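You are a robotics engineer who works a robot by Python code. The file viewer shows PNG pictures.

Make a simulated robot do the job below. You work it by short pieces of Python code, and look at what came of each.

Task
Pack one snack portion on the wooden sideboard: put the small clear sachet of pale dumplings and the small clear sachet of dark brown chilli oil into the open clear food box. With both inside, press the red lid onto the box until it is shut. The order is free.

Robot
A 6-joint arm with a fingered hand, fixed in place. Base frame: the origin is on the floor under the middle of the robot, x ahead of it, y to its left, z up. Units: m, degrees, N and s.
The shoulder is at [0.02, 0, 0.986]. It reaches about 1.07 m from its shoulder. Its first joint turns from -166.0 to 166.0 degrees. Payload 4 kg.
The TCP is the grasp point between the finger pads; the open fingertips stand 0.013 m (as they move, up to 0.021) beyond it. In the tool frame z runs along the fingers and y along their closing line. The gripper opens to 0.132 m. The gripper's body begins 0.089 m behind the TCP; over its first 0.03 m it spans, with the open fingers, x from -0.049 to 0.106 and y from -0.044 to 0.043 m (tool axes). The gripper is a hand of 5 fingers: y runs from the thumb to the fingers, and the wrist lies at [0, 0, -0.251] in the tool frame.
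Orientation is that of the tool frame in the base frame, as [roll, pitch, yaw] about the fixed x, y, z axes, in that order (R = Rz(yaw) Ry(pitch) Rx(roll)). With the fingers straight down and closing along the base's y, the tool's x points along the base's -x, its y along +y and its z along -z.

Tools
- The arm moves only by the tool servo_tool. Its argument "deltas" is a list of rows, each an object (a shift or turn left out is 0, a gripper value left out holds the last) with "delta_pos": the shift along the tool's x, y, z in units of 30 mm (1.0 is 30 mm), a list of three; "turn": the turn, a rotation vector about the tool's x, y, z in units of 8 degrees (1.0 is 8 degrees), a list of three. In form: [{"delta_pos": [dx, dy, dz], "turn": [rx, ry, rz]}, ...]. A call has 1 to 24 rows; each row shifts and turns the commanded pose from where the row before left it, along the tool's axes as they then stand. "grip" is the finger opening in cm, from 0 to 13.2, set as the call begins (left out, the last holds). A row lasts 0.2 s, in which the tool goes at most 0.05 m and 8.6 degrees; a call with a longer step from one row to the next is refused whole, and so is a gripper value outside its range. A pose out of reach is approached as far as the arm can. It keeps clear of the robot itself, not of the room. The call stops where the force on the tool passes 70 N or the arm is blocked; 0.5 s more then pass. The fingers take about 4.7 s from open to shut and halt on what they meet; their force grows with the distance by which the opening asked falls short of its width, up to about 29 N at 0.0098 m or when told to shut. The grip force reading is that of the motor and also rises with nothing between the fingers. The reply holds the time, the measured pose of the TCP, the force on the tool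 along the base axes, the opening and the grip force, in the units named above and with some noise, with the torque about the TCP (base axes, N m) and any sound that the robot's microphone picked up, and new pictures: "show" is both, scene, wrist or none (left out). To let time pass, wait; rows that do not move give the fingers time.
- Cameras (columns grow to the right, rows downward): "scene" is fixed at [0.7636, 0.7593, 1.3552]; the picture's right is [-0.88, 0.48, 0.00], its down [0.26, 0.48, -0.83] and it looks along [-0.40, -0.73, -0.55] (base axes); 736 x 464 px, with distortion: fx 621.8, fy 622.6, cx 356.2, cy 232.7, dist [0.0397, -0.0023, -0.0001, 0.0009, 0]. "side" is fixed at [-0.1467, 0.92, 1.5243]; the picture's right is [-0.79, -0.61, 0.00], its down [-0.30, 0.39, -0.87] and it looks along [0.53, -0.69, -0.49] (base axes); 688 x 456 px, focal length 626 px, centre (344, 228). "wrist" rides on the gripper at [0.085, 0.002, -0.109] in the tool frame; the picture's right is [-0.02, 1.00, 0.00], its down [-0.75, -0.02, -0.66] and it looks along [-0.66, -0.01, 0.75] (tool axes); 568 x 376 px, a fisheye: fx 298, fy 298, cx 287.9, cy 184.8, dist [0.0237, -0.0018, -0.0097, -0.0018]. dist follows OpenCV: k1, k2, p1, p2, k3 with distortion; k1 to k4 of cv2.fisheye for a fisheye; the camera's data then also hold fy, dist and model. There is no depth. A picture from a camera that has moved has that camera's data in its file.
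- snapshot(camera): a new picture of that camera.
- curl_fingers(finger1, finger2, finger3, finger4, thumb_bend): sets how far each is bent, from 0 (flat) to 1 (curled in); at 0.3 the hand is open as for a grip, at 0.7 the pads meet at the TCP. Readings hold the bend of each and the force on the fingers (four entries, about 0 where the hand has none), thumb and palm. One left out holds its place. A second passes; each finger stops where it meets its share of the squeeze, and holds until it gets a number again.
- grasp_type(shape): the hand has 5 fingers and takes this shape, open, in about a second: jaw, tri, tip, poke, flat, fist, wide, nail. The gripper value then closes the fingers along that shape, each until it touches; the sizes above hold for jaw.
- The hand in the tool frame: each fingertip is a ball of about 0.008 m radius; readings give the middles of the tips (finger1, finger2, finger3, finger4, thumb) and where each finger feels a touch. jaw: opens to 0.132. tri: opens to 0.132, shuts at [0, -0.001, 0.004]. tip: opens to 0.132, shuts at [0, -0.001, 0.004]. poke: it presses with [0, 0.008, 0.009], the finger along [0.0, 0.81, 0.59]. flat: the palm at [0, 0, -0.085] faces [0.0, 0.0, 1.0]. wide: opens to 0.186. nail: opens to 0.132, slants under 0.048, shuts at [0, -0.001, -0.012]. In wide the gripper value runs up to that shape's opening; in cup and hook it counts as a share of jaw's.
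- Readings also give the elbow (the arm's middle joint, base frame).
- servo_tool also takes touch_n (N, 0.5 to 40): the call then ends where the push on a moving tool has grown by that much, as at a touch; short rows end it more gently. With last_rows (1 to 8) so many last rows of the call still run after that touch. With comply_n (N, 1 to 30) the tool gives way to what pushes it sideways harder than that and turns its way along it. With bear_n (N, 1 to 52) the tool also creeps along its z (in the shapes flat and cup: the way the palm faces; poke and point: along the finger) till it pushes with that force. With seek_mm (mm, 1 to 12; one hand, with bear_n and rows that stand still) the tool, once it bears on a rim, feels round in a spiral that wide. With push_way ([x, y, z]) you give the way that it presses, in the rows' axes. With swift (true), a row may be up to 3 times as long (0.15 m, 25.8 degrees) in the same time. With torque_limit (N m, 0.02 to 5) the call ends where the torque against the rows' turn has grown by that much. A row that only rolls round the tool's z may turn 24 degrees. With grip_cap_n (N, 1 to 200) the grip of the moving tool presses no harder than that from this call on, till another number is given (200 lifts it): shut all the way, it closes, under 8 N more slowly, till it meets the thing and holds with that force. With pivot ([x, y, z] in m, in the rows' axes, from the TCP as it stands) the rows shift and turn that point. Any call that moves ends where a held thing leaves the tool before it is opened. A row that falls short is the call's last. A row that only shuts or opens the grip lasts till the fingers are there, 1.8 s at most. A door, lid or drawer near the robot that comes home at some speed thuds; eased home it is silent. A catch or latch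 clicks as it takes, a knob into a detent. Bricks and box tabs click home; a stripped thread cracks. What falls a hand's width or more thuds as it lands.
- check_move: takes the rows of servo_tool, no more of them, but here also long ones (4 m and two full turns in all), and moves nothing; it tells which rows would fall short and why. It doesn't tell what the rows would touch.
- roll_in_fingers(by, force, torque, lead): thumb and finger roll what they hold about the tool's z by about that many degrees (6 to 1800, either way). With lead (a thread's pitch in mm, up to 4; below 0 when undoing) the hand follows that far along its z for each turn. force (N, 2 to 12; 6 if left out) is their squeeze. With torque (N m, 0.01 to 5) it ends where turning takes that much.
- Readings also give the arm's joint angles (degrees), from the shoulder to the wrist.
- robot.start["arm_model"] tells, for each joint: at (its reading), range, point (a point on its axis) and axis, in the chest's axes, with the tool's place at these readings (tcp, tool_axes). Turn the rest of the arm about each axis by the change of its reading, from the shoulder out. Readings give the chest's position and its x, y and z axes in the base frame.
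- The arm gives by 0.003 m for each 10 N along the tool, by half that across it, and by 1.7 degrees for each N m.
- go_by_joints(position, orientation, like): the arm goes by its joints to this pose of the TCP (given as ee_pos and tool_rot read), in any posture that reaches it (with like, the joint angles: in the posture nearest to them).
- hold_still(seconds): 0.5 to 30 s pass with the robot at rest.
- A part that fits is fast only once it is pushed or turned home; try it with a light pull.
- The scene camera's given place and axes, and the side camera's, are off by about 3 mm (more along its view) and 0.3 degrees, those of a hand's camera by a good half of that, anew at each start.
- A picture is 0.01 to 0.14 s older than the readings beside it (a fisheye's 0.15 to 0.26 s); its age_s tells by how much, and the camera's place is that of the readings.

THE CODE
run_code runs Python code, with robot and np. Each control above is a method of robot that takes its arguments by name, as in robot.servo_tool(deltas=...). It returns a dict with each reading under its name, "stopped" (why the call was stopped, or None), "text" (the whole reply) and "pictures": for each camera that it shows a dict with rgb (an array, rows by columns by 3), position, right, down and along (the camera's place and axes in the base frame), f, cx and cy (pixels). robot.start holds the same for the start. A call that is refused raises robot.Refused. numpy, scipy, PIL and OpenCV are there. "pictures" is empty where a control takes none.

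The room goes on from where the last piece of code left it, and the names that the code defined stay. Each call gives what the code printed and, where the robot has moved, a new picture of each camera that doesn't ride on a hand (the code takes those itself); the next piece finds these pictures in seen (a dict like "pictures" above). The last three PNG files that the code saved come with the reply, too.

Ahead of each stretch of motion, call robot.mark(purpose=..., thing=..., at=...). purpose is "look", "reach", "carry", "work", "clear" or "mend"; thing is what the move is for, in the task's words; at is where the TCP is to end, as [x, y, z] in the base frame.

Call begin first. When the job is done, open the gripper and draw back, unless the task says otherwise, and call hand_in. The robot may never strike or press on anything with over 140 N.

Request:
begin()

```text
The code runs in /workdir/runs/start0.
clock: 0.0
ee_pos: [0.385, 0.3888, 1.1261]
tool_rot: [-179.9, 0.0, -180.0]
force: [-0.4, -0.3, -0.6]
torque: [0.0, 0.0, -0.01]
opening: 0.132
grip_force: 0.1
shape: jaw
bend: [0.3, 0.3, 0.3, 0.3, 0.3]
finger forces: [0.1, 0.0, 0.1, 0.0, 0.0, 0.0]
fingertips: [[0.034, 0.0741, 0.0049], [0.0122, 0.0744, 0.005], [-0.0114, 0.074, 0.0054], [-0.0352, 0.0743, 0.0046], [0.0002, -0.0757, 0.0037]]
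joint angles: [-46.7, 17.4, 0.0, 83.6, 0.0, 78.9, -43.2]
elbow: [0.1371, 0.1248, 1.4056]
chest position: [0.0007, -0.0004, 0.9866]
chest axes: [[1.0, 0.0, 0.0], [0.0, 1.0, 0.0], [0.0, 0.0, 1.0]]
at 0 s; pictures: scene, side
```

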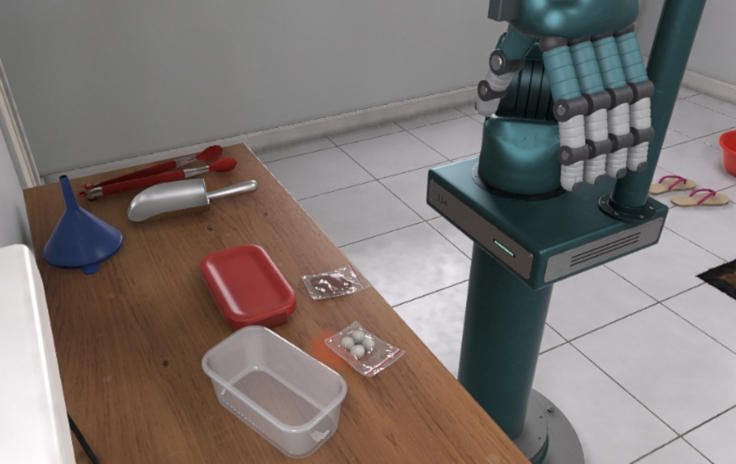

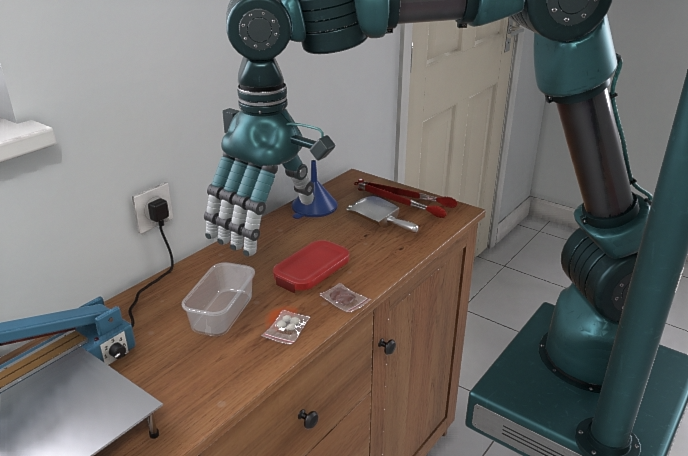

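```python
import cv2, json
from PIL import Image
print(robot.start.keys())
print(robot.start['arm_model'])
P={}
for c in ['scene','side','wrist']:
    r=robot.snapshot(camera=c)
    p=r['pictures'][c]; P[c]=p
    print(c,{k:v for k,v in p.items() if k!='rgb'})
def crop(p,box,s,name):
    im=Image.fromarray(p['rgb']).crop(box)
    im=im.resize((im.width*s,im.height*s),Image.BICUBIC); im.save(name)
crop(P['scene'],(180,224,420,464),5,'a.png')
crop(P['side'],(170,225,390,355),6,'b.png')
crop(P['wrist'],(0,0,568,376),2,'c.png')
```

```text
dict_keys(['stopped', 'text', 'clock', 'ee_pos', 'tool_rot', 'force', 'torque', 'opening', 'grip_force', 'shape', 'bend', 'finger forces', 'fingertips', 'joint angles', 'elbow', 'chest position', 'chest axes', 'pictures', 'arm_model'])
{'at': [-46.75, 17.44, 0.0, 83.62, -0.03, 78.94, -43.22], 'range': [[-164.0, 164.0], [-84.0, 118.0], [0.0, 0.0], [2.0, 147.0], [-84.0, 84.0], [-115.0, 115.0], [-172.0, 172.0]], 'point': [[0.02, 0.0, -0.1761], [0.02, 0.0, 0.0], [0.048, 0.0298, 0.1302], [0.1397, 0.1273, 0.4217], [0.3288, 0.3282, 0.4089], [0.3853, 0.3883, 0.3928], [0.3853, 0.3884, 0.3228]], 'axis': [[0.0, 0.0, -1.0], [-0.7284, 0.6852, 0.0], [0.0, 0.0, 0.0], [-0.7284, 0.6852, 0.0], [-0.1314, -0.1397, -0.9814], [-0.7287, 0.6848, 0.0001], [0.0, 0.0001, -1.0]], 'slides': [False, False, False, False, False, False, False], 'tcp': [0.3853, 0.3884, 0.1415], 'tool_axes': [[-1.0, 0.0, 0.0], [0.0, 1.0, 0.0001], [0.0, 0.0001, -1.0]]}
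scene {'position': array([0.7636, 0.7593, 1.3552]), 'right': array([-0.8795,  0.4759,  0.    ]), 'down': array([ 0.2621,  0.4844, -0.8347]), 'along': array([-0.3972, -0.7341, -0.5508]), 'f': 621.8, 'cx': 356.2, 'cy': 232.7, 'fy': 622.6, 'dist': array([ 0.0397, -0.0023, -0.0001,  0.0009,  0.    ]), 'model': 'radial', 'age_s': 0.105}
side {'position': array([-0.1467,  0.92  ,  1.5243]), 'right': array([-0.7947, -0.6069,  0.    ]), 'down': array([-0.2981,  0.3904, -0.8711]), 'along': array([ 0.5287, -0.6923, -0.4912]), 'f': 626.4, 'cx': 344.0, 'cy': 228.0, 'age_s': 0.095}
wrist {'position': array([0.2997, 0.3893, 1.2368]), 'right': array([ 0.0197,  0.9998, -0.001 ]), 'down': array([ 0.7533, -0.0142,  0.6576]), 'along': array([ 0.6575, -0.0137, -0.7533]), 'f': 298.0, 'cx': 287.9, 'cy': 184.8, 'fy': 298.0, 'dist': array([ 0.0237, -0.0018, -0.0097, -0.0018]), 'model': 'fisheye', 'age_s': 0.208}
at 0 s; pictures: a.png, b.png, c.png
```

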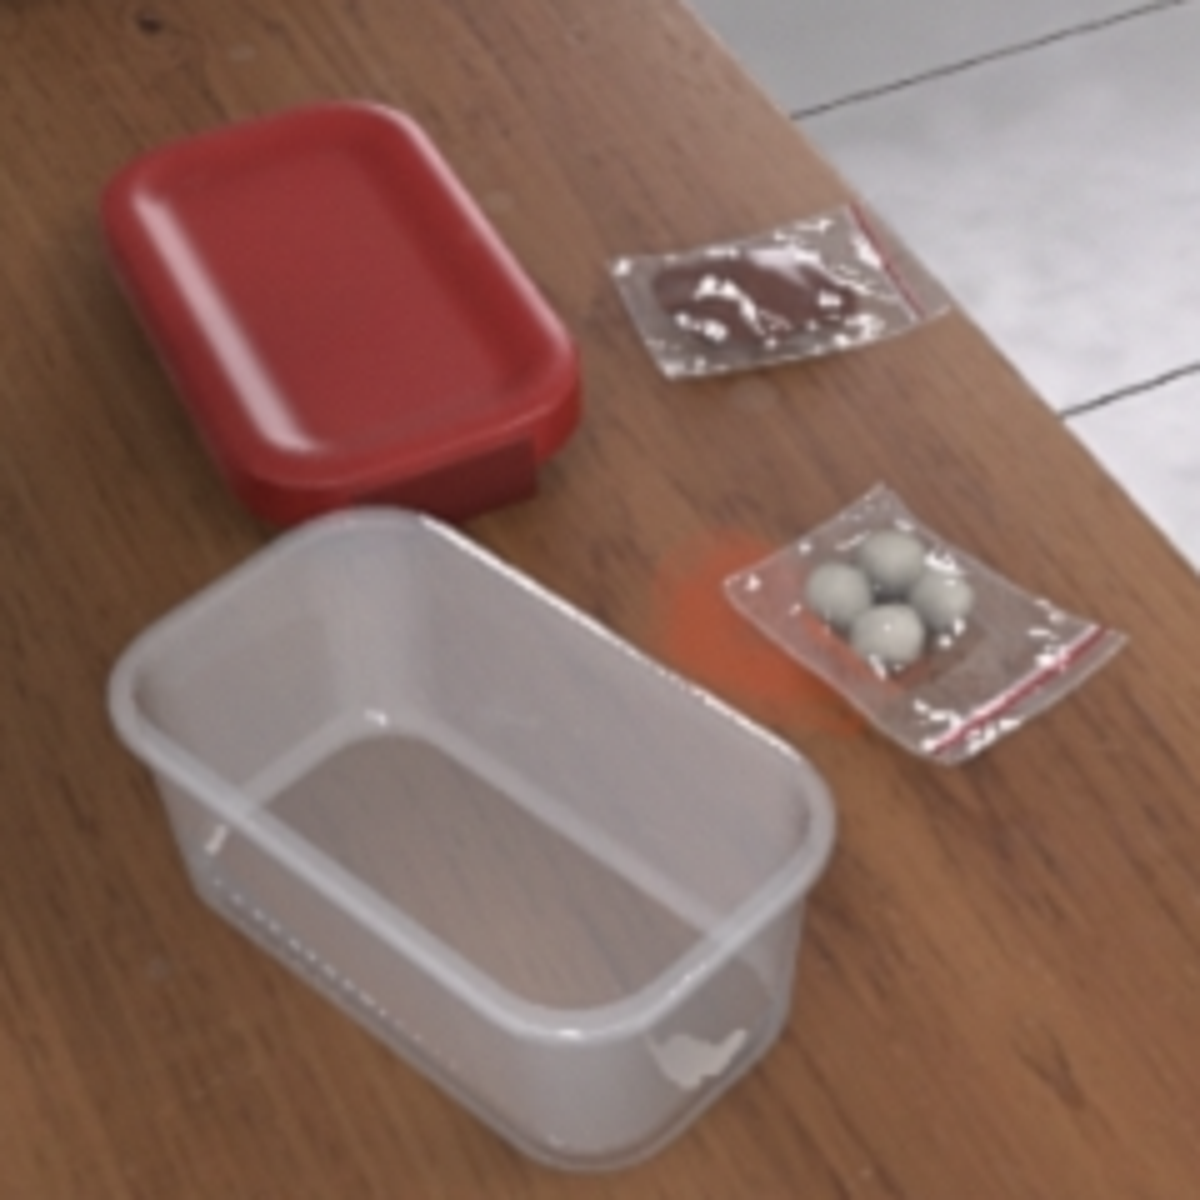

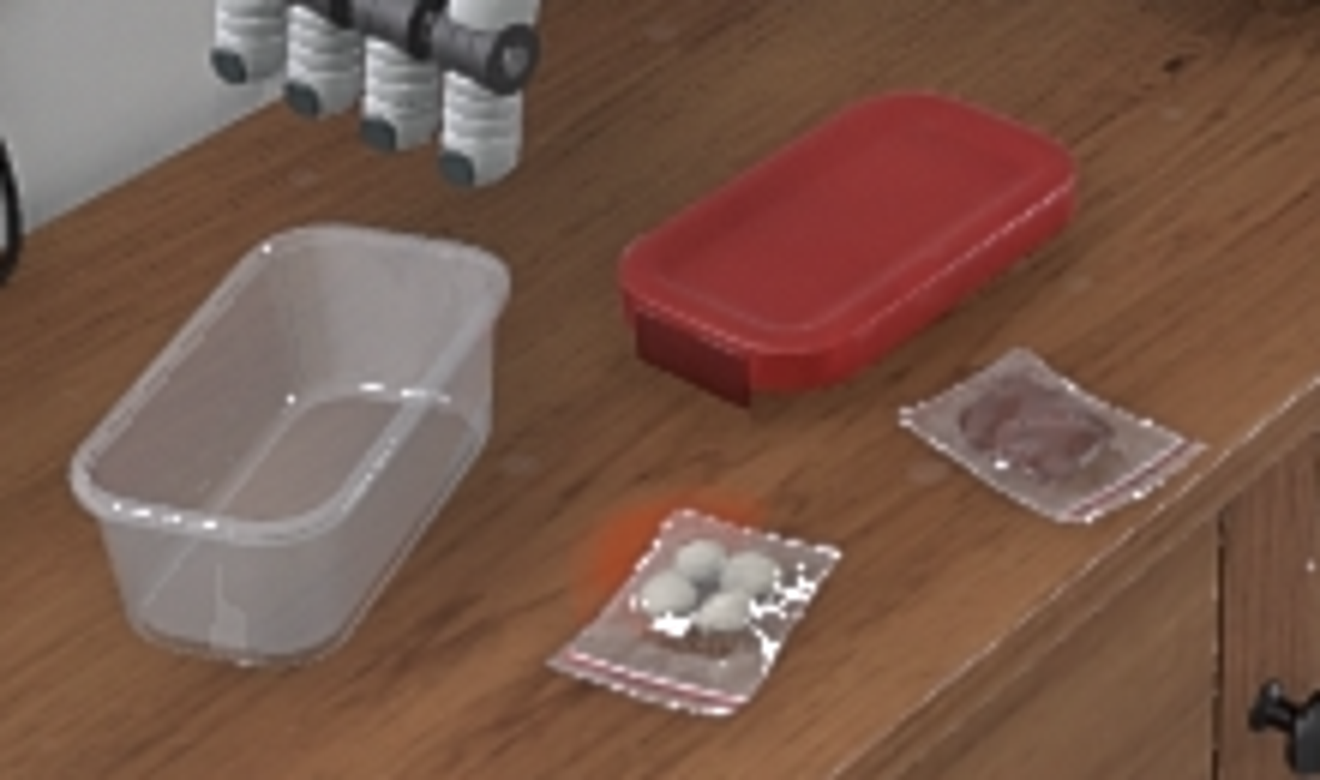

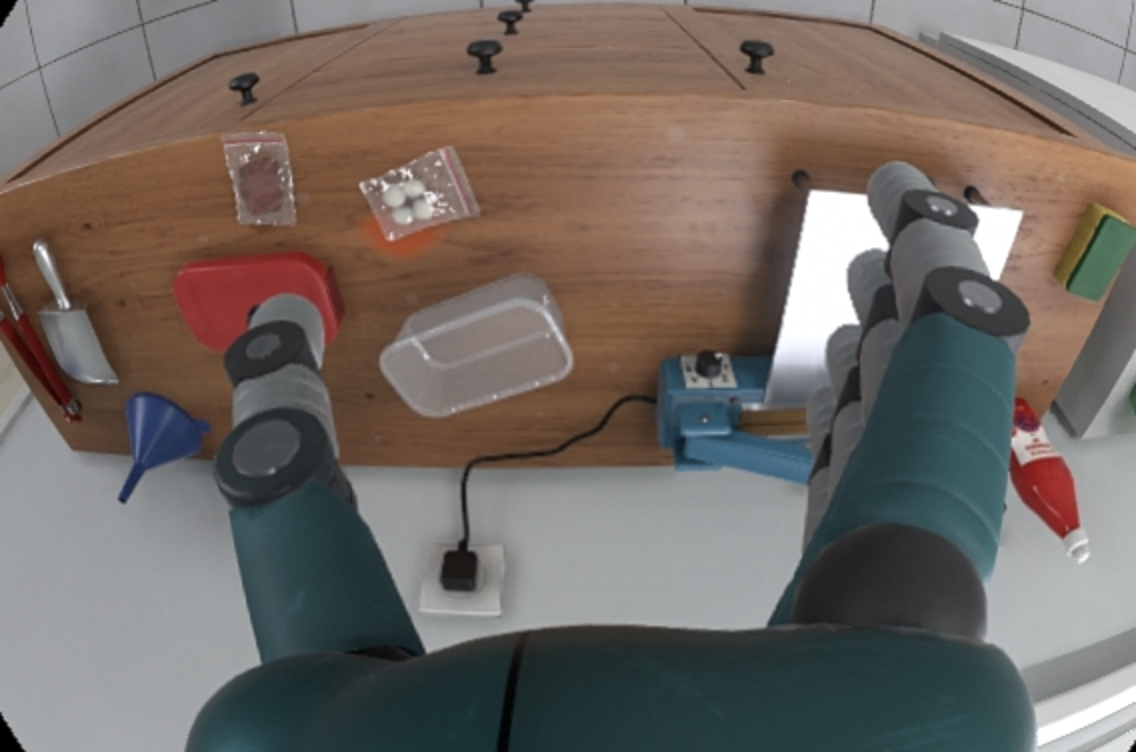

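```python
from scipy.spatial.transform import Rotation as Rot, Slerp
from scipy.optimize import least_squares
np.set_printoptions(precision=4,suppress=True)
def Kmat(p): return np.array([[p['f'],0,p['cx']],[0,p.get('fy',p['f']),p['cy']],[0,0,1.]])
def Rc(p): return np.array([p['right'],p['down'],p['along']])
def ray(p,uv):
    uv=np.array(uv,float).reshape(-1,1,2)
    if p.get('model')=='fisheye': n=cv2.fisheye.undistortPoints(uv,Kmat(p),np.array(p['dist'],float))
    elif 'dist' in p: n=cv2.undistortPoints(uv,Kmat(p),np.array(p['dist'],float))
    else: n=cv2.undistortPoints(uv,Kmat(p),None)
    n=n.reshape(-1,2); d=np.c_[n,np.ones(len(n))]@Rc(p)
    d/=np.linalg.norm(d,axis=1)[:,None]
    return d[0] if len(d)==1 else d
def proj(p,X):
    X=np.array(X,float).reshape(-1,3); c=(X-p['position'])@Rc(p).T
    if p.get('model')=='fisheye':
        r=np.hypot(c[:,0],c[:,1]); th=np.arctan2(r,c[:,2]); k=p['dist']
        td=th*(1+k[0]*th**2+k[1]*th**4+k[2]*th**6+k[3]*th**8)
        uv=np.c_[p['f']*td*c[:,0]/r+p['cx'],p['fy']*td*c[:,1]/r+p['cy']]
    else:
        uv=cv2.projectPoints(c,np.zeros(3),np.zeros(3),Kmat(p),np.array(p.get('dist',np.zeros(5)),float))[0].reshape(-1,2)
    return uv[0] if len(uv)==1 else uv
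def tri(obs):
    A=np.zeros((3,3));b=np.zeros(3)
    for p,uv in obs:
        d=ray(p,uv);M=np.eye(3)-np.outer(d,d);A+=M;b+=M@p['position']
    X=np.linalg.solve(A,b)
    return X,[np.round(proj(p,X)-uv,1) for p,uv in obs]
def onz(p,uv,z):
    d=np.atleast_2d(ray(p,uv)); t=(z-p['position'][2])/d[:,2]; X=p['position']+t[:,None]*d
    return X[0] if len(X)==1 else X
def un(box,s): return lambda u,v: np.array([box[0]+(u+.5)/s-.5,box[1]+(v+.5)/s-.5])
A=un((180,224),5);B=un((170,225),6);C=un((0,0),2)
def avg(c,n=6):
    ps=[robot.snapshot(camera=c)['pictures'][c] for i in range(n)]
    p=dict(ps[-1]); p['rgb']=np.round(np.mean([q['rgb'] for q in ps],0)).astype(np.uint8)
    for k in ['position','right','down','along']: p[k]=np.mean([q[k] for q in ps],0)
    return p
P0={c:avg(c) for c in P}
pts={
'd_c1':((725,583),(678,512),(389,241)),
'd_c2':((882,484),(842,549),(359,182)),
'd_c3':((1130,637),(730,714),(452,146)),
'd_c4':((945,765),(546,664),(480,215)),
'd1':((838,594),(700,563),(402,216)),
'd2':((891,560),(750,574),(394,197)),
'd3':((940,596),(724,612),(414,189)),
'd4':((887,636),(668,595),(422,209)),
'o1':((610,260),(1022,348),(238,224)),
'o2':((668,380),(900,415),(296,224)),
'o3':((948,310),(1075,522),(285,133)),
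'o4':((865,203),(1207,448),(221,134)),
'tab1':((537,495),(750,407),None),
'tab1t':((533,440),(750,358),None),
'knot':((150,24),(1175,65),None),
}
for k,(a,b,c) in pts.items():
    o=[(P0['scene'],A(*a)),(P0['side'],B(*b))]
    X2,_=tri(o)
    if c: o.append((P0['wrist'],C(*c)))
    print(k,X2,*tri(o))
crop(P0['scene'],(290,250,420,390),8,'a.png')
crop(P0['side'],(250,270,380,355),9,'b.png')
crop(P0['wrist'],(80,55,300,215),6,'c.png')
print(robot.snapshot(camera='side')['text'])
```

```text
d_c1 [0.5232 0.2325 0.811 ] [0.5242 0.2312 0.8111] [array([-0.8,  0.5]), array([ 0.4, -1.2]), array([ 1. , -1.1])]
d_c2 [0.4701 0.2165 0.8103] [0.4706 0.2152 0.8101] [array([-0.7, -0.1]), array([ 0.3, -0.4]), array([ 0.8, -0.6])]
d_c3 [0.4443 0.2972 0.812 ] [0.4454 0.2955 0.8117] [array([-1.3,  0.2]), array([ 0.4, -1. ]), array([ 1.3, -1.2])]
d_c4 [0.5044 0.3115 0.8105] [0.5053 0.3102 0.8104] [array([-1. ,  0.5]), array([ 0.4, -1.1]), array([ 1. , -1.1])]
d1 [0.4999 0.2486 0.811 ] [0.5012 0.2471 0.8112] [array([-1.4, -0.1]), array([ 0.2, -1. ]), array([ 1.2, -1.6])]
d2 [0.4829 0.2449 0.8122] [0.4839 0.2434 0.8122] [array([-1.2, -0.2]), array([ 0.2, -0.8]), array([ 1.1, -1.3])]
d3 [0.478  0.262  0.8112] [0.479  0.2605 0.8111] [array([-1. ,  0.3]), array([ 0.4, -1. ]), array([ 1.1, -1.2])]
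d4 [0.4963 0.2674 0.8116] [0.4972 0.265  0.811 ] [array([-1.5, -0.5]), array([ 0.6, -0.6]), array([ 1.6, -1.1])]
o1 [0.4933 0.0951 0.8102] [0.4945 0.094  0.811 ] [array([-0.9, -0.1]), array([-0. , -1.1]), array([ 0.9, -1.6])]
o2 [0.5011 0.1505 0.8099] [0.5019 0.1498 0.8103] [array([-0.8, -0.4]), array([-0.1, -0.4]), array([ 0.6, -1. ])]
o3 [0.42   0.163  0.8118] [0.4208 0.1621 0.8119] [array([-0.7,  0.1]), array([ 0.1, -0.7]), array([ 0.7, -1. ])]
o4 [0.4134 0.101  0.807 ] [0.414  0.1001 0.8071] [array([-0.6, -0.2]), array([ 0. , -0.4]), array([ 0.6, -0.8])]
tab1 [0.5488 0.1705 0.804 ] [0.5488 0.1705 0.804 ] [array([0. , 0.1]), array([ 0., -0.])]
tab1t [0.5486 0.1699 0.8229] [0.5486 0.1699 0.8229] [array([-0.1, -0.2]), array([-0.1,  0.2])]
knot [ 0.5695 -0.0991  0.8036] [ 0.5695 -0.0991  0.8036] [array([0.1, 0.4]), array([ 0.1, -0.3])]
taken
at 0 s; pictures: a.png, b.png, c.png
```

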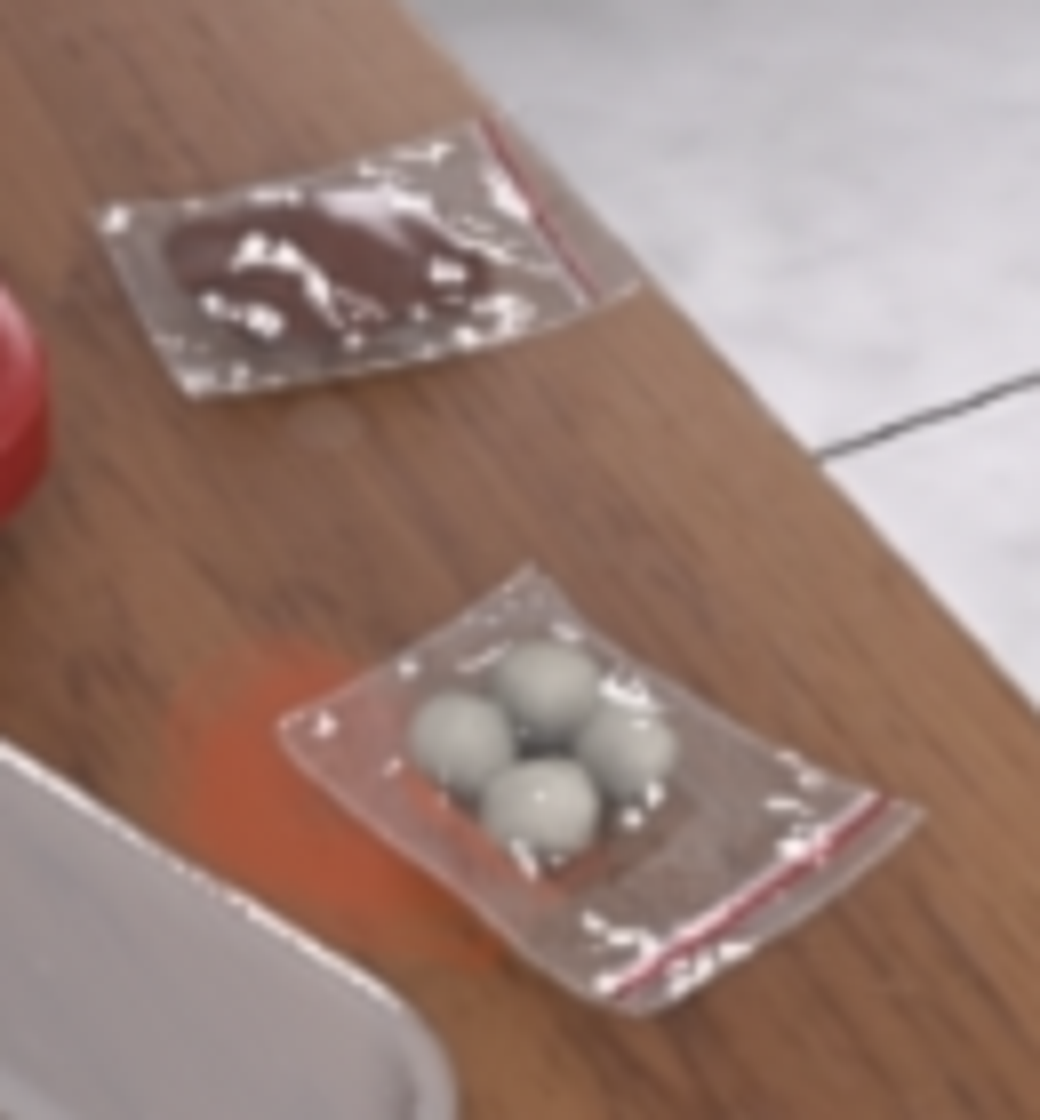

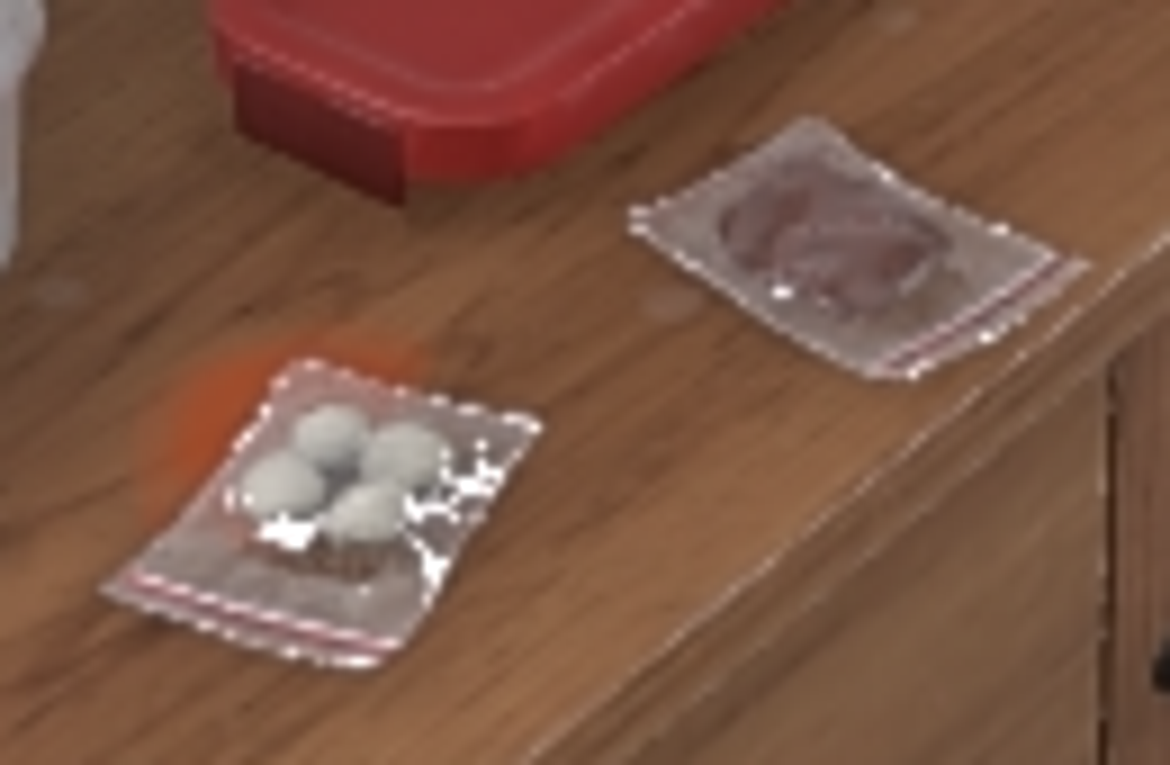

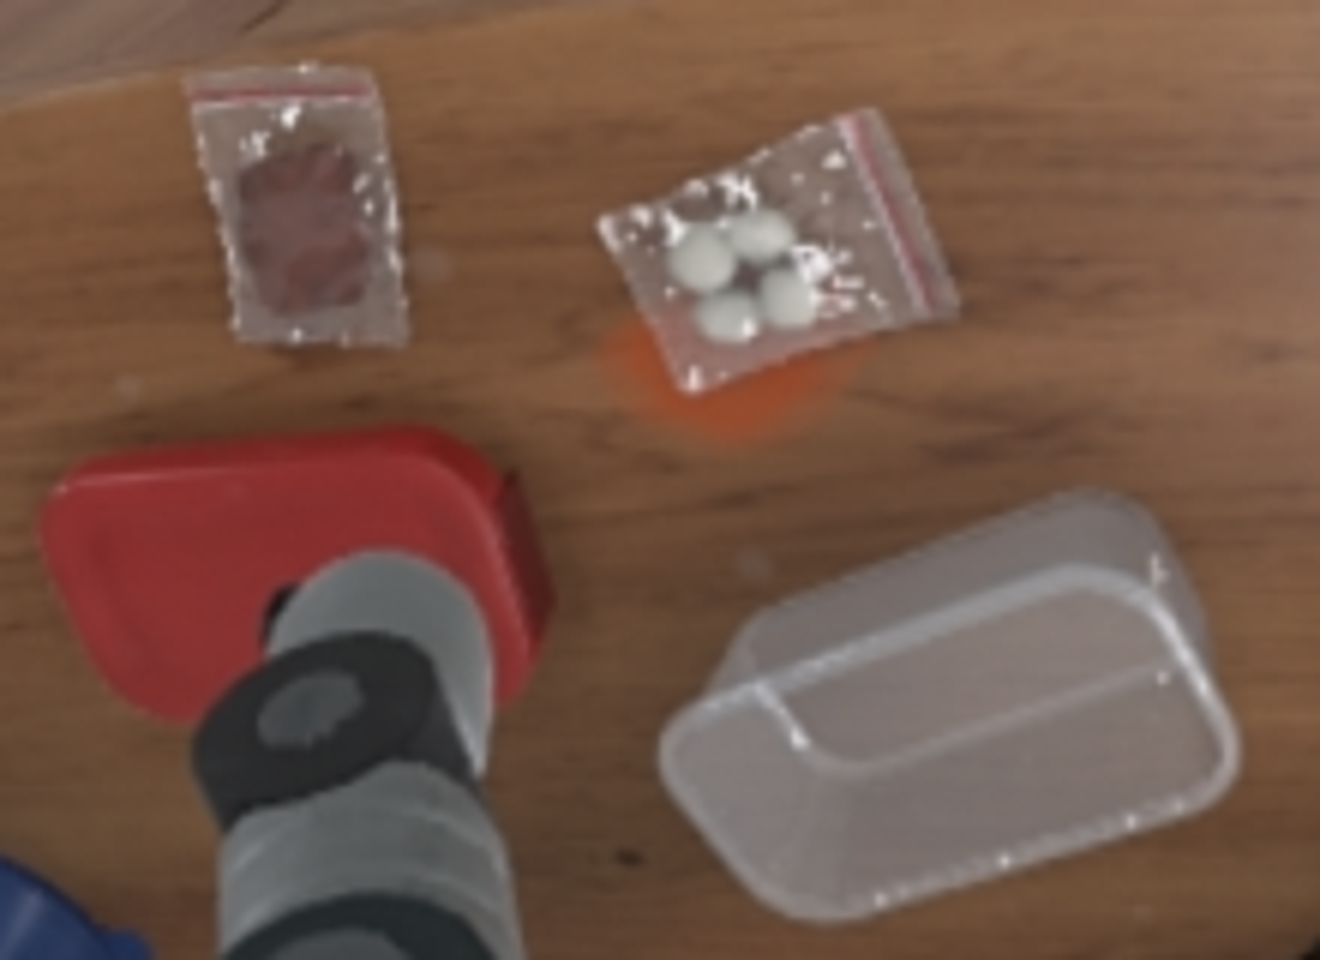

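```python
W=un((80,55),6)
def rrect(cx,cy,z,ang,L,Wd,r,n=12,m=20):
    pts=[]
    cs=[(L/2-r,Wd/2-r),(-L/2+r,Wd/2-r),(-L/2+r,-Wd/2+r),(L/2-r,-Wd/2+r)]
    for i,(a,b) in enumerate(cs):
        t=np.linspace(i*np.pi/2,(i+1)*np.pi/2,n)
        arc=np.c_[a+r*np.cos(t),b+r*np.sin(t)]; pts.append(arc)
        a2,b2=cs[(i+1)%4]; nx=np.array([a2+r*np.cos(t[-1]),b2+r*np.sin(t[-1])])
        pts.append(np.linspace(arc[-1],nx,m)[1:-1])
    q=np.vstack(pts); c,s=np.cos(np.radians(ang)),np.sin(np.radians(ang))
    return np.c_[cx+c*q[:,0]-s*q[:,1],cy+s*q[:,0]+c*q[:,1],np.full(len(q),z)]
def sdf(X,cx,cy,ang,L,Wd,r):
    c,s=np.cos(np.radians(ang)),np.sin(np.radians(ang))
    d=X[:,:2]-[cx,cy]; q=np.abs(np.c_[c*d[:,0]+s*d[:,1],-s*d[:,0]+c*d[:,1]])-[L/2-r,Wd/2-r]
    return np.linalg.norm(np.maximum(q,0),axis=1)+np.minimum(q.max(1),0)-r
def fit(obs,x0):
    f=lambda x:np.concatenate([sdf(onz(p,uv,x[2]),x[0],x[1],*x[3:]) for p,uv in obs])
    s=least_squares(f,x0,x_scale=[1,1,1,500,1,1,1]); return s.x,np.std(s.fun)
bs=[A(*q) for q in [(121,700),(135,655),(210,598),(305,535),(370,518),(430,527),(600,632),(775,745),(815,795),(822,830),(800,878),(720,945),(640,1010),(570,1028),(510,1010),(350,895),(200,785),(140,740)]]
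bb=[B(*q) for q in [(82,480),(100,450),(180,350),(265,250),(330,233),(450,246),(495,270),(497,300),(420,400),(345,500),(270,532),(200,523),(120,510)]]
bw=[W(*q) for q in [(668,760),(690,720),(760,690),(900,635),(1060,577),(1120,585),(1160,615),(1205,685),(1232,745),(1200,795),(1005,860),(880,903),(820,910),(770,890),(700,815)]]
x0=[.6,.3,.86,110,.15,.09,.02]
BX,e=fit([(P0['scene'],bs),(P0['side'],bb)],x0);print(BX,e)
print(fit([(P0['scene'],bs),(P0['side'],bb),(P0['wrist'],bw)],x0))
ls=[A(*q) for q in [(103,205),(125,163),(200,135),(300,106),(355,99),(405,115),(480,210),(560,320),(578,365),(560,405),(500,432),(400,465),(310,487),(255,475),(220,435),(160,325)]]
lb=[B(*q) for q in [(620,272),(635,240),(750,165),(860,103),(905,91),(960,100),(1050,135),(1076,165),(1060,195),(960,262),(850,335),(800,353),(750,350),(650,308)]]
LD,e=fit([(P0['scene'],ls),(P0['side'],lb)],[.56,.09,.825,85,.16,.1,.02]);print(LD,e)
def over(p,box,s,curves,name,pts=()):
    im=Image.fromarray(p['rgb']).crop(box); im=np.array(im.resize((im.width*s,im.height*s),Image.BICUBIC))
    cols=[(0,255,0),(0,255,255),(255,255,0),(0,0,255),(255,0,255)]
    for i,cv in enumerate(curves):
        uv=(proj(p,cv)-box[:2]+.5)*s-.5
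        cv2.polylines(im,[np.round(uv).astype(np.int32)],True,cols[i%5],1,cv2.LINE_AA)
    for X in pts:
        uv=(proj(p,X)-box[:2]+.5)*s-.5; cv2.drawMarker(im,tuple(int(round(v)) for v in uv),(255,255,0),cv2.MARKER_CROSS,12,1)
    Image.fromarray(im).save(name)
cv=[rrect(*BX),rrect(*LD)]
over(P0['scene'],(180,224,420,464),5,cv,'a.png');over(P0['side'],(170,225,390,355),6,cv,'b.png');over(P0['wrist'],(80,55,300,215),6,cv,'c.png')
```

```text
[  0.6162   0.299    0.8607 111.7948   0.1565   0.0848   0.025 ] 0.000980574025576587
(array([  0.6168,   0.2982,   0.8606, 111.8781,   0.1561,   0.0844,
         0.025 ]), np.float64(0.001250429371655409))
[ 0.5728  0.0876  0.8284 89.3987  0.1672  0.096   0.0283] 0.0009829475438654551
at 0 s; pictures: a.png, b.png, c.png
```

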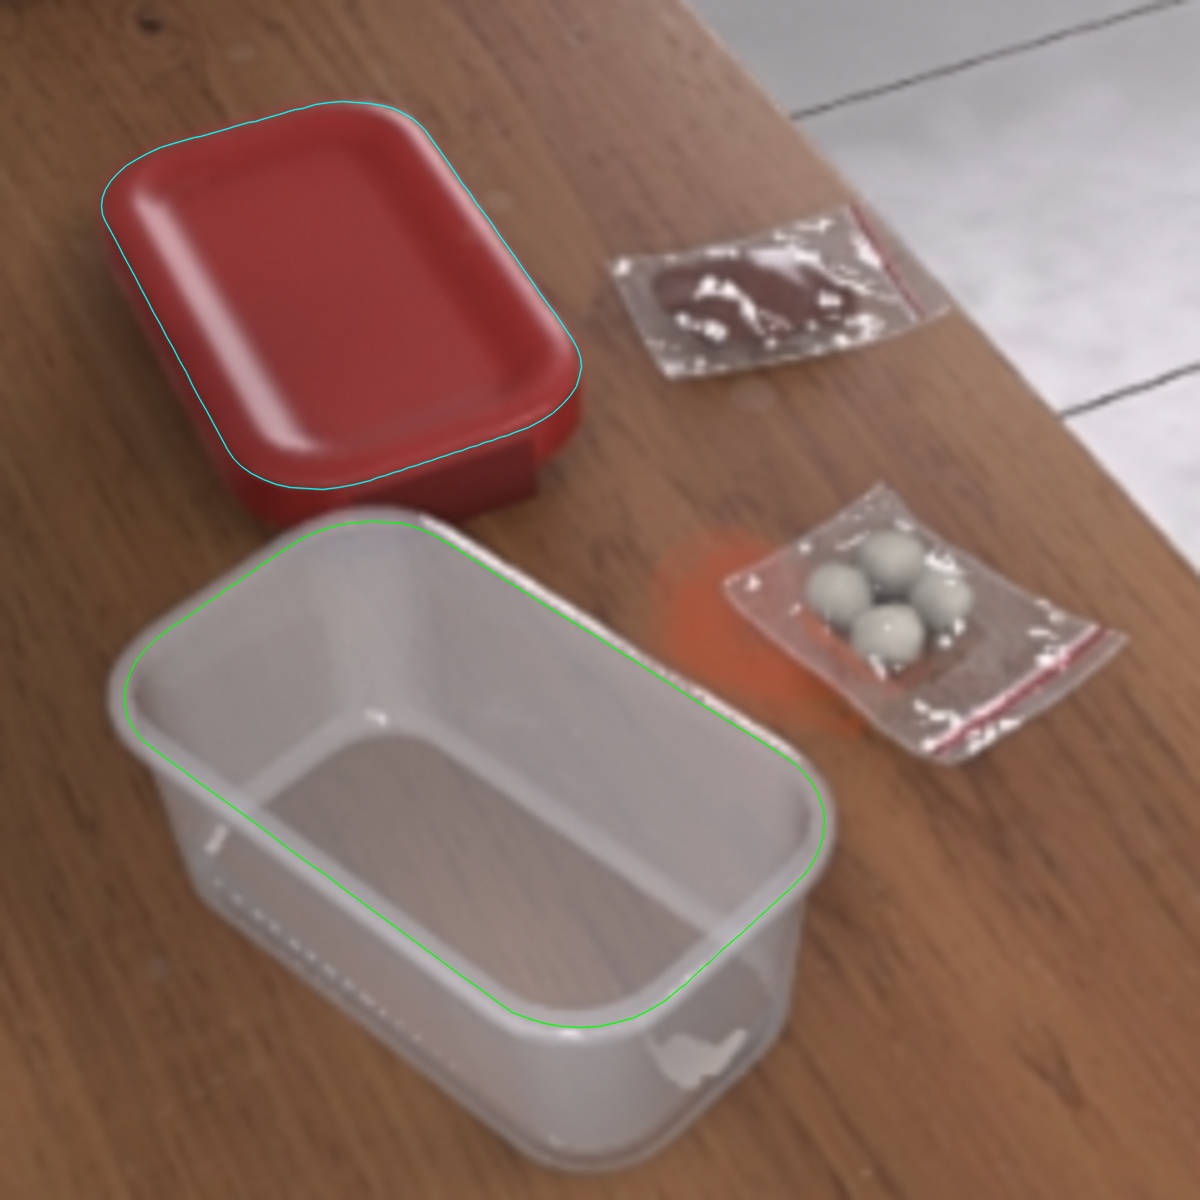

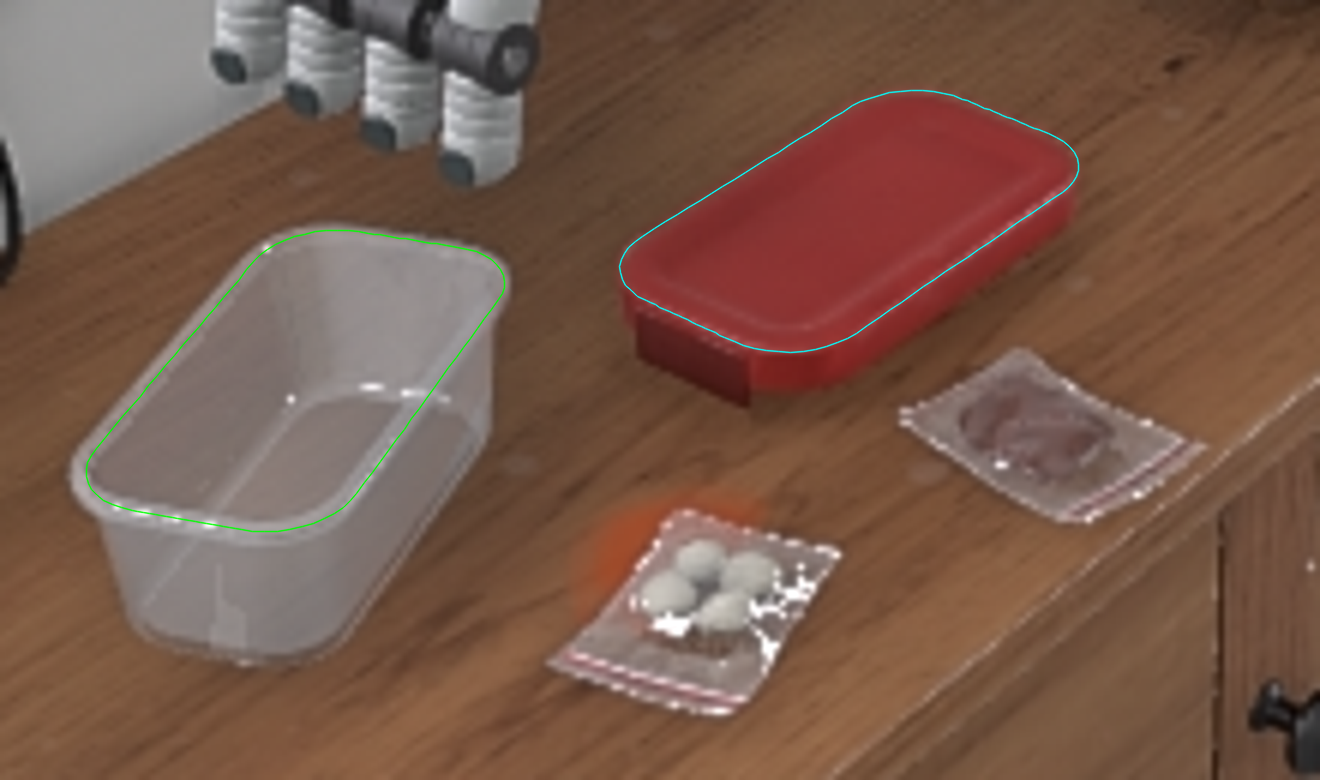

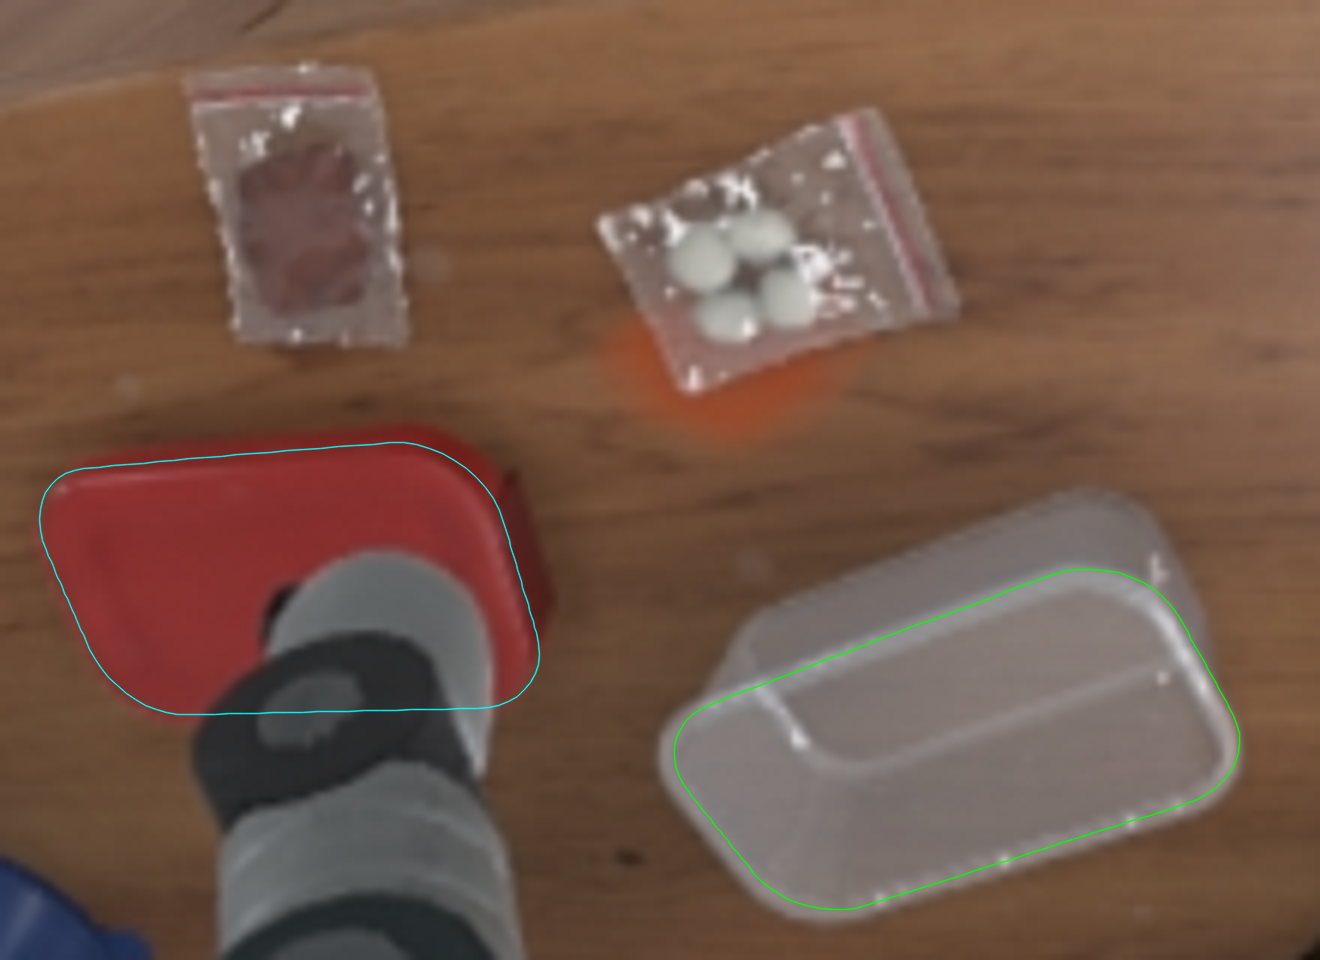

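```python
print('edge',onz(P0['scene'],[A(700,10),A(950,297),A(1190,565)],.803))
robot.mark(purpose='reach',thing='sachet of pale dumplings',at=[0.486,0.263,0.823])
r=robot.grasp_type(shape='tri'); print(r['text'])
Q={c:avg(c,3) for c in P}
crop(Q['scene'],(450,0,700,220),4,'a.png')
crop(Q['side'],(170,100,350,270),6,'b.png')
crop(Q['wrist'],(0,0,568,376),2,'c.png')
```

```text
edge [[ 0.4082 -0.0238  0.803 ]
 [ 0.4108  0.1477  0.803 ]
 [ 0.4112  0.2738  0.803 ]]
clock: 0.9
ee_pos: [0.385, 0.3888, 1.1261]
tool_rot: [-179.9, 0.0, -180.0]
force: [0.1, -0.4, -0.5]
torque: [0.02, 0.01, -0.03]
opening: 0.1321
grip_force: 0.1
shape: tri
bend: [0.04, 0.3, 0.3, 0.04, 0.27]
finger forces: [0.1, 0.0, 0.1, 0.1, 0.0, 0.0]
fingertips: [[0.0349, 0.1003, -0.01], [0.0122, 0.0744, 0.005], [-0.0114, 0.074, 0.0054], [-0.0347, 0.0997, -0.0101], [0.0002, -0.0757, 0.0037]]
joint angles: [-46.7, 17.4, 0.0, 83.6, 0.0, 78.9, -43.2]
elbow: [0.1371, 0.1248, 1.4056]
chest position: [0.0007, -0.0004, 0.9866]
chest axes: [[1.0, 0.0, 0.0], [0.0, 1.0, 0.0], [0.0, 0.0, 1.0]]
at 1 s; pictures: scene, side, a.png, b.png, c.png
```

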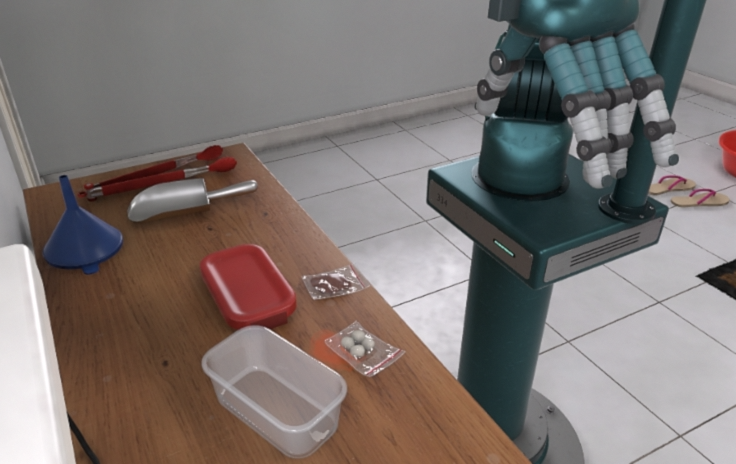

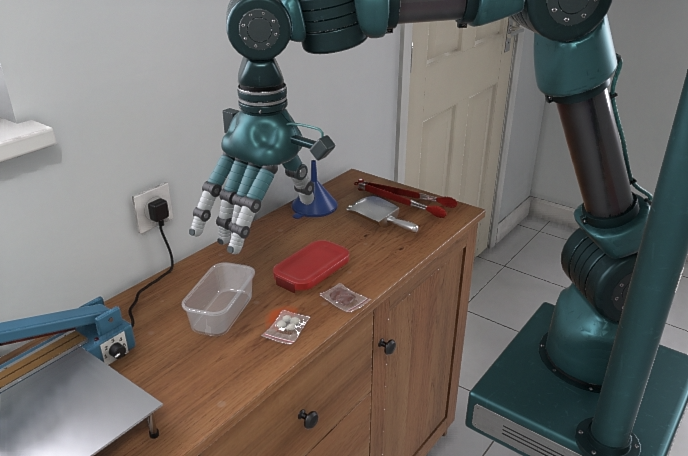

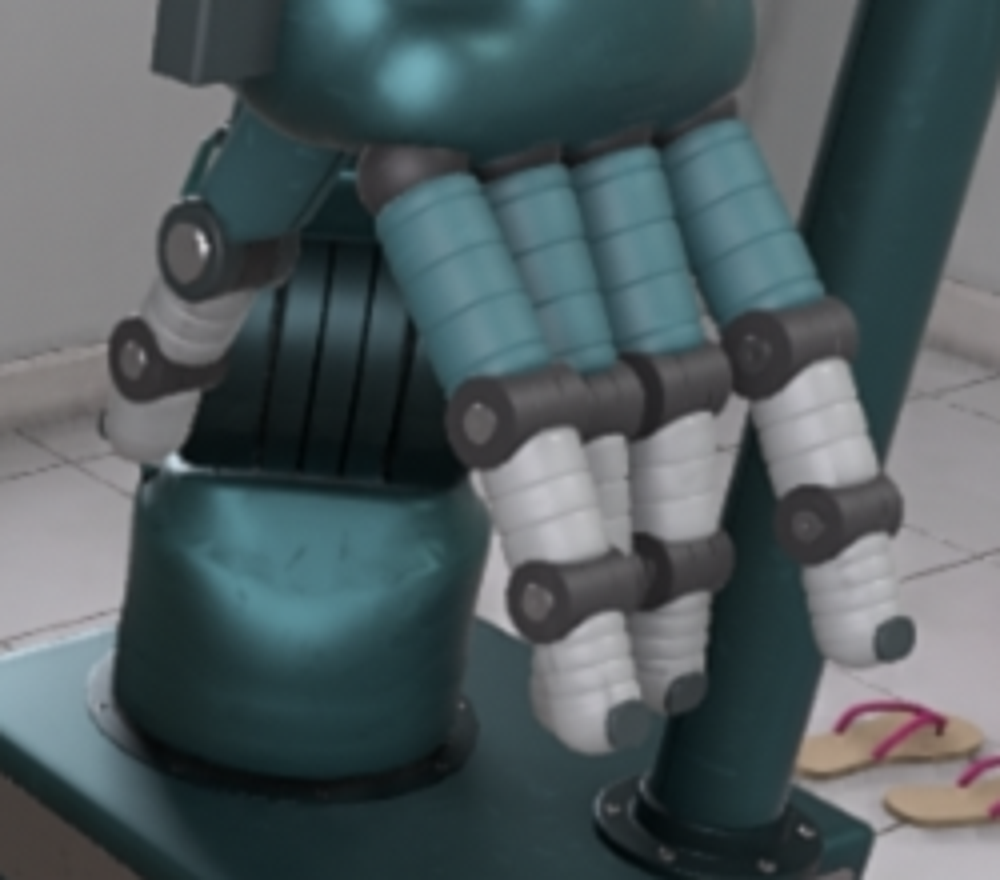

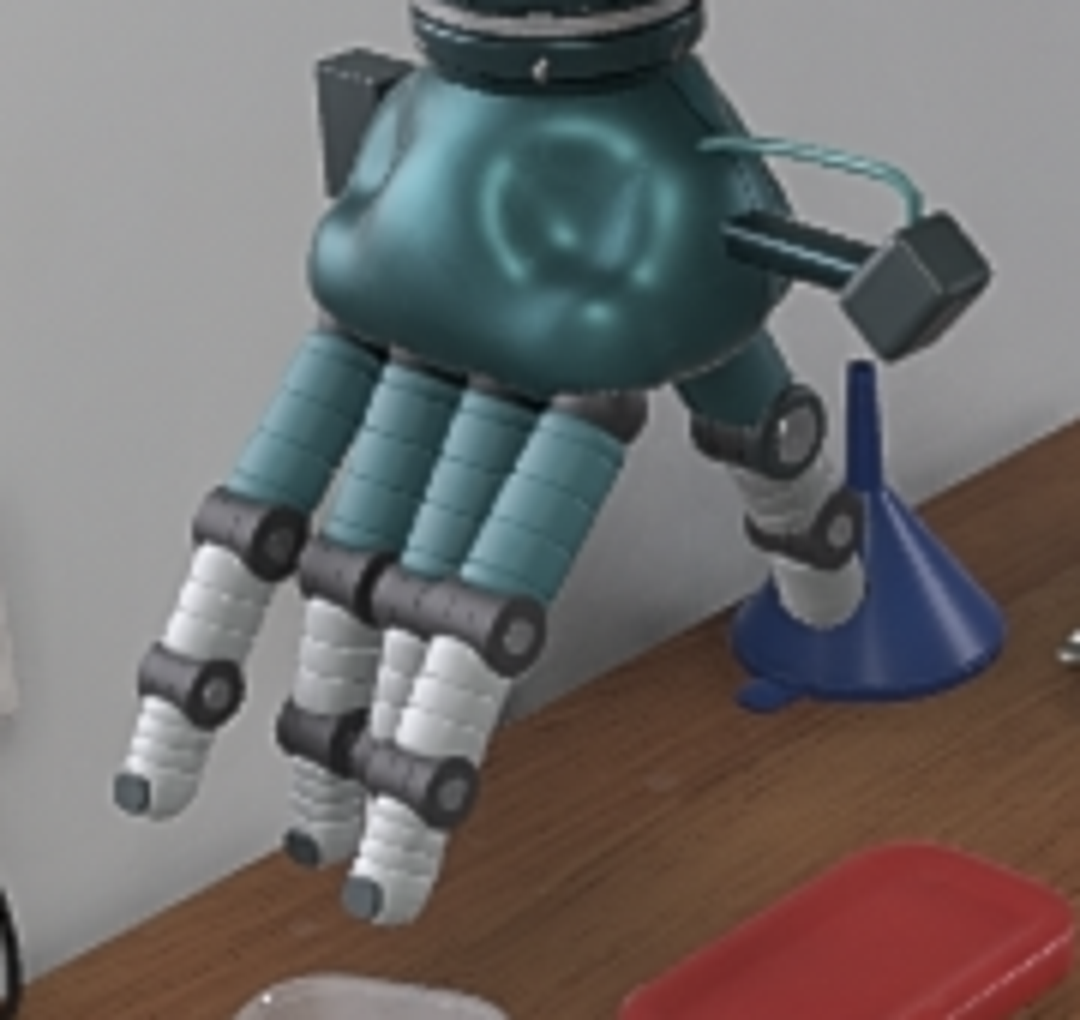

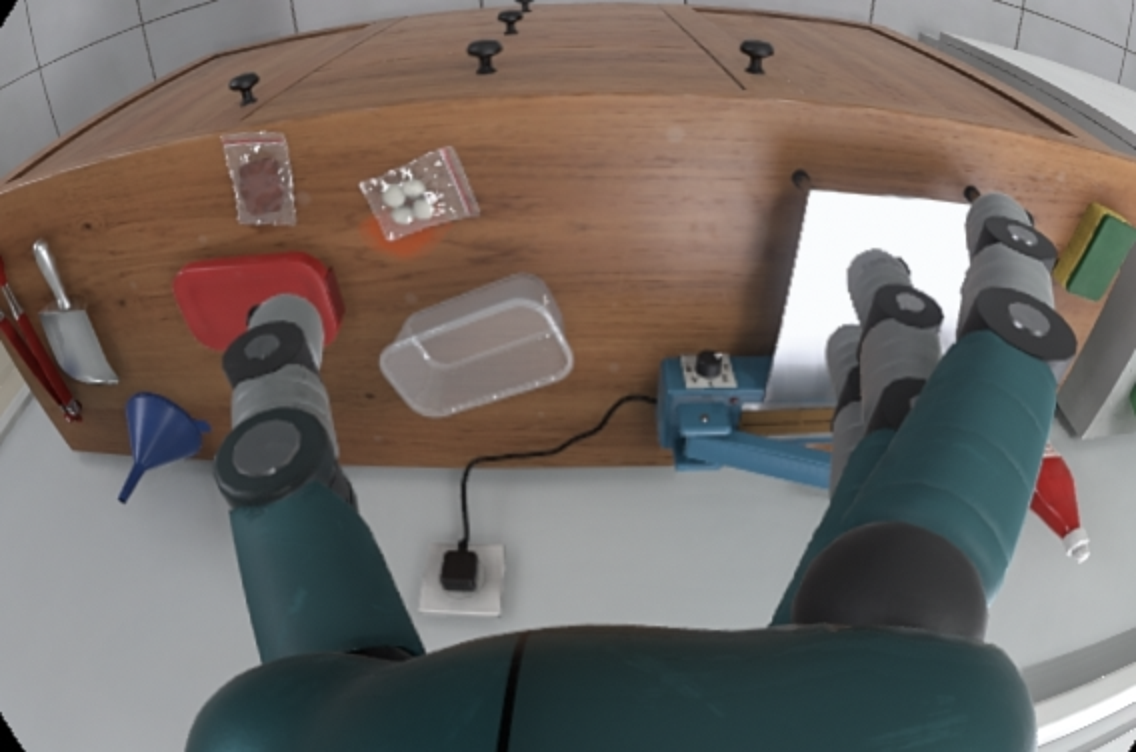

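```python
S=un((170,100),6)
def pose(r): return np.array(r['ee_pos'],float),Rot.from_euler('xyz',r['tool_rot'],degrees=True).as_matrix()
p,R=pose(r)
for k,a,b in [('t1',(797,432),(268,453)),('t2',(840,527),(263,346)),('f1',(518,635),(1027,317)),('f2',(450,793),(1020,235))]:
    X,e=tri([(Q['side'],S(*a)),(Q['wrist'],C(*b))]); print(k,R.T@(X-p),e)
def onx(pic,uv,x,p,R):
    d=R.T@ray(pic,uv); o=R.T@(pic['position']-p); return o+d*(x-o[0])/d[0]
print(onx(P0['wrist'],C(980,297),.047,p,R),onx(P0['wrist'],C(940,205),.046,p,R),onx(P0['wrist'],C(890,610),.035,p,R))
print(onx(P0['wrist'],C(900,195),.035,p,R),onx(P0['wrist'],C(287,325),0,p,R))
```

```text
t1 [ 0.0083 -0.0593 -0.0438] [array([-0.4, -0.3]), array([-0.6, -1.8])]
t2 [ 0.0106 -0.0714 -0.0152] [array([-0., -0.]), array([-0.1, -0. ])]
f1 [ 0.0433  0.065  -0.053 ] [array([0.2, 0.2]), array([0.3, 1.3])]
f2 [ 0.042   0.0851 -0.025 ] [array([0.6, 0.5]), array([0.7, 2.4])]
[ 0.047   0.0538 -0.0532] [ 0.046   0.0651 -0.022 ] [ 0.035   0.0295 -0.0888]
[0.035  0.0738 0.0064] [ 0.     -0.0778  0.007 ]
at 1 s; pictures: none, as the robot has not moved
```

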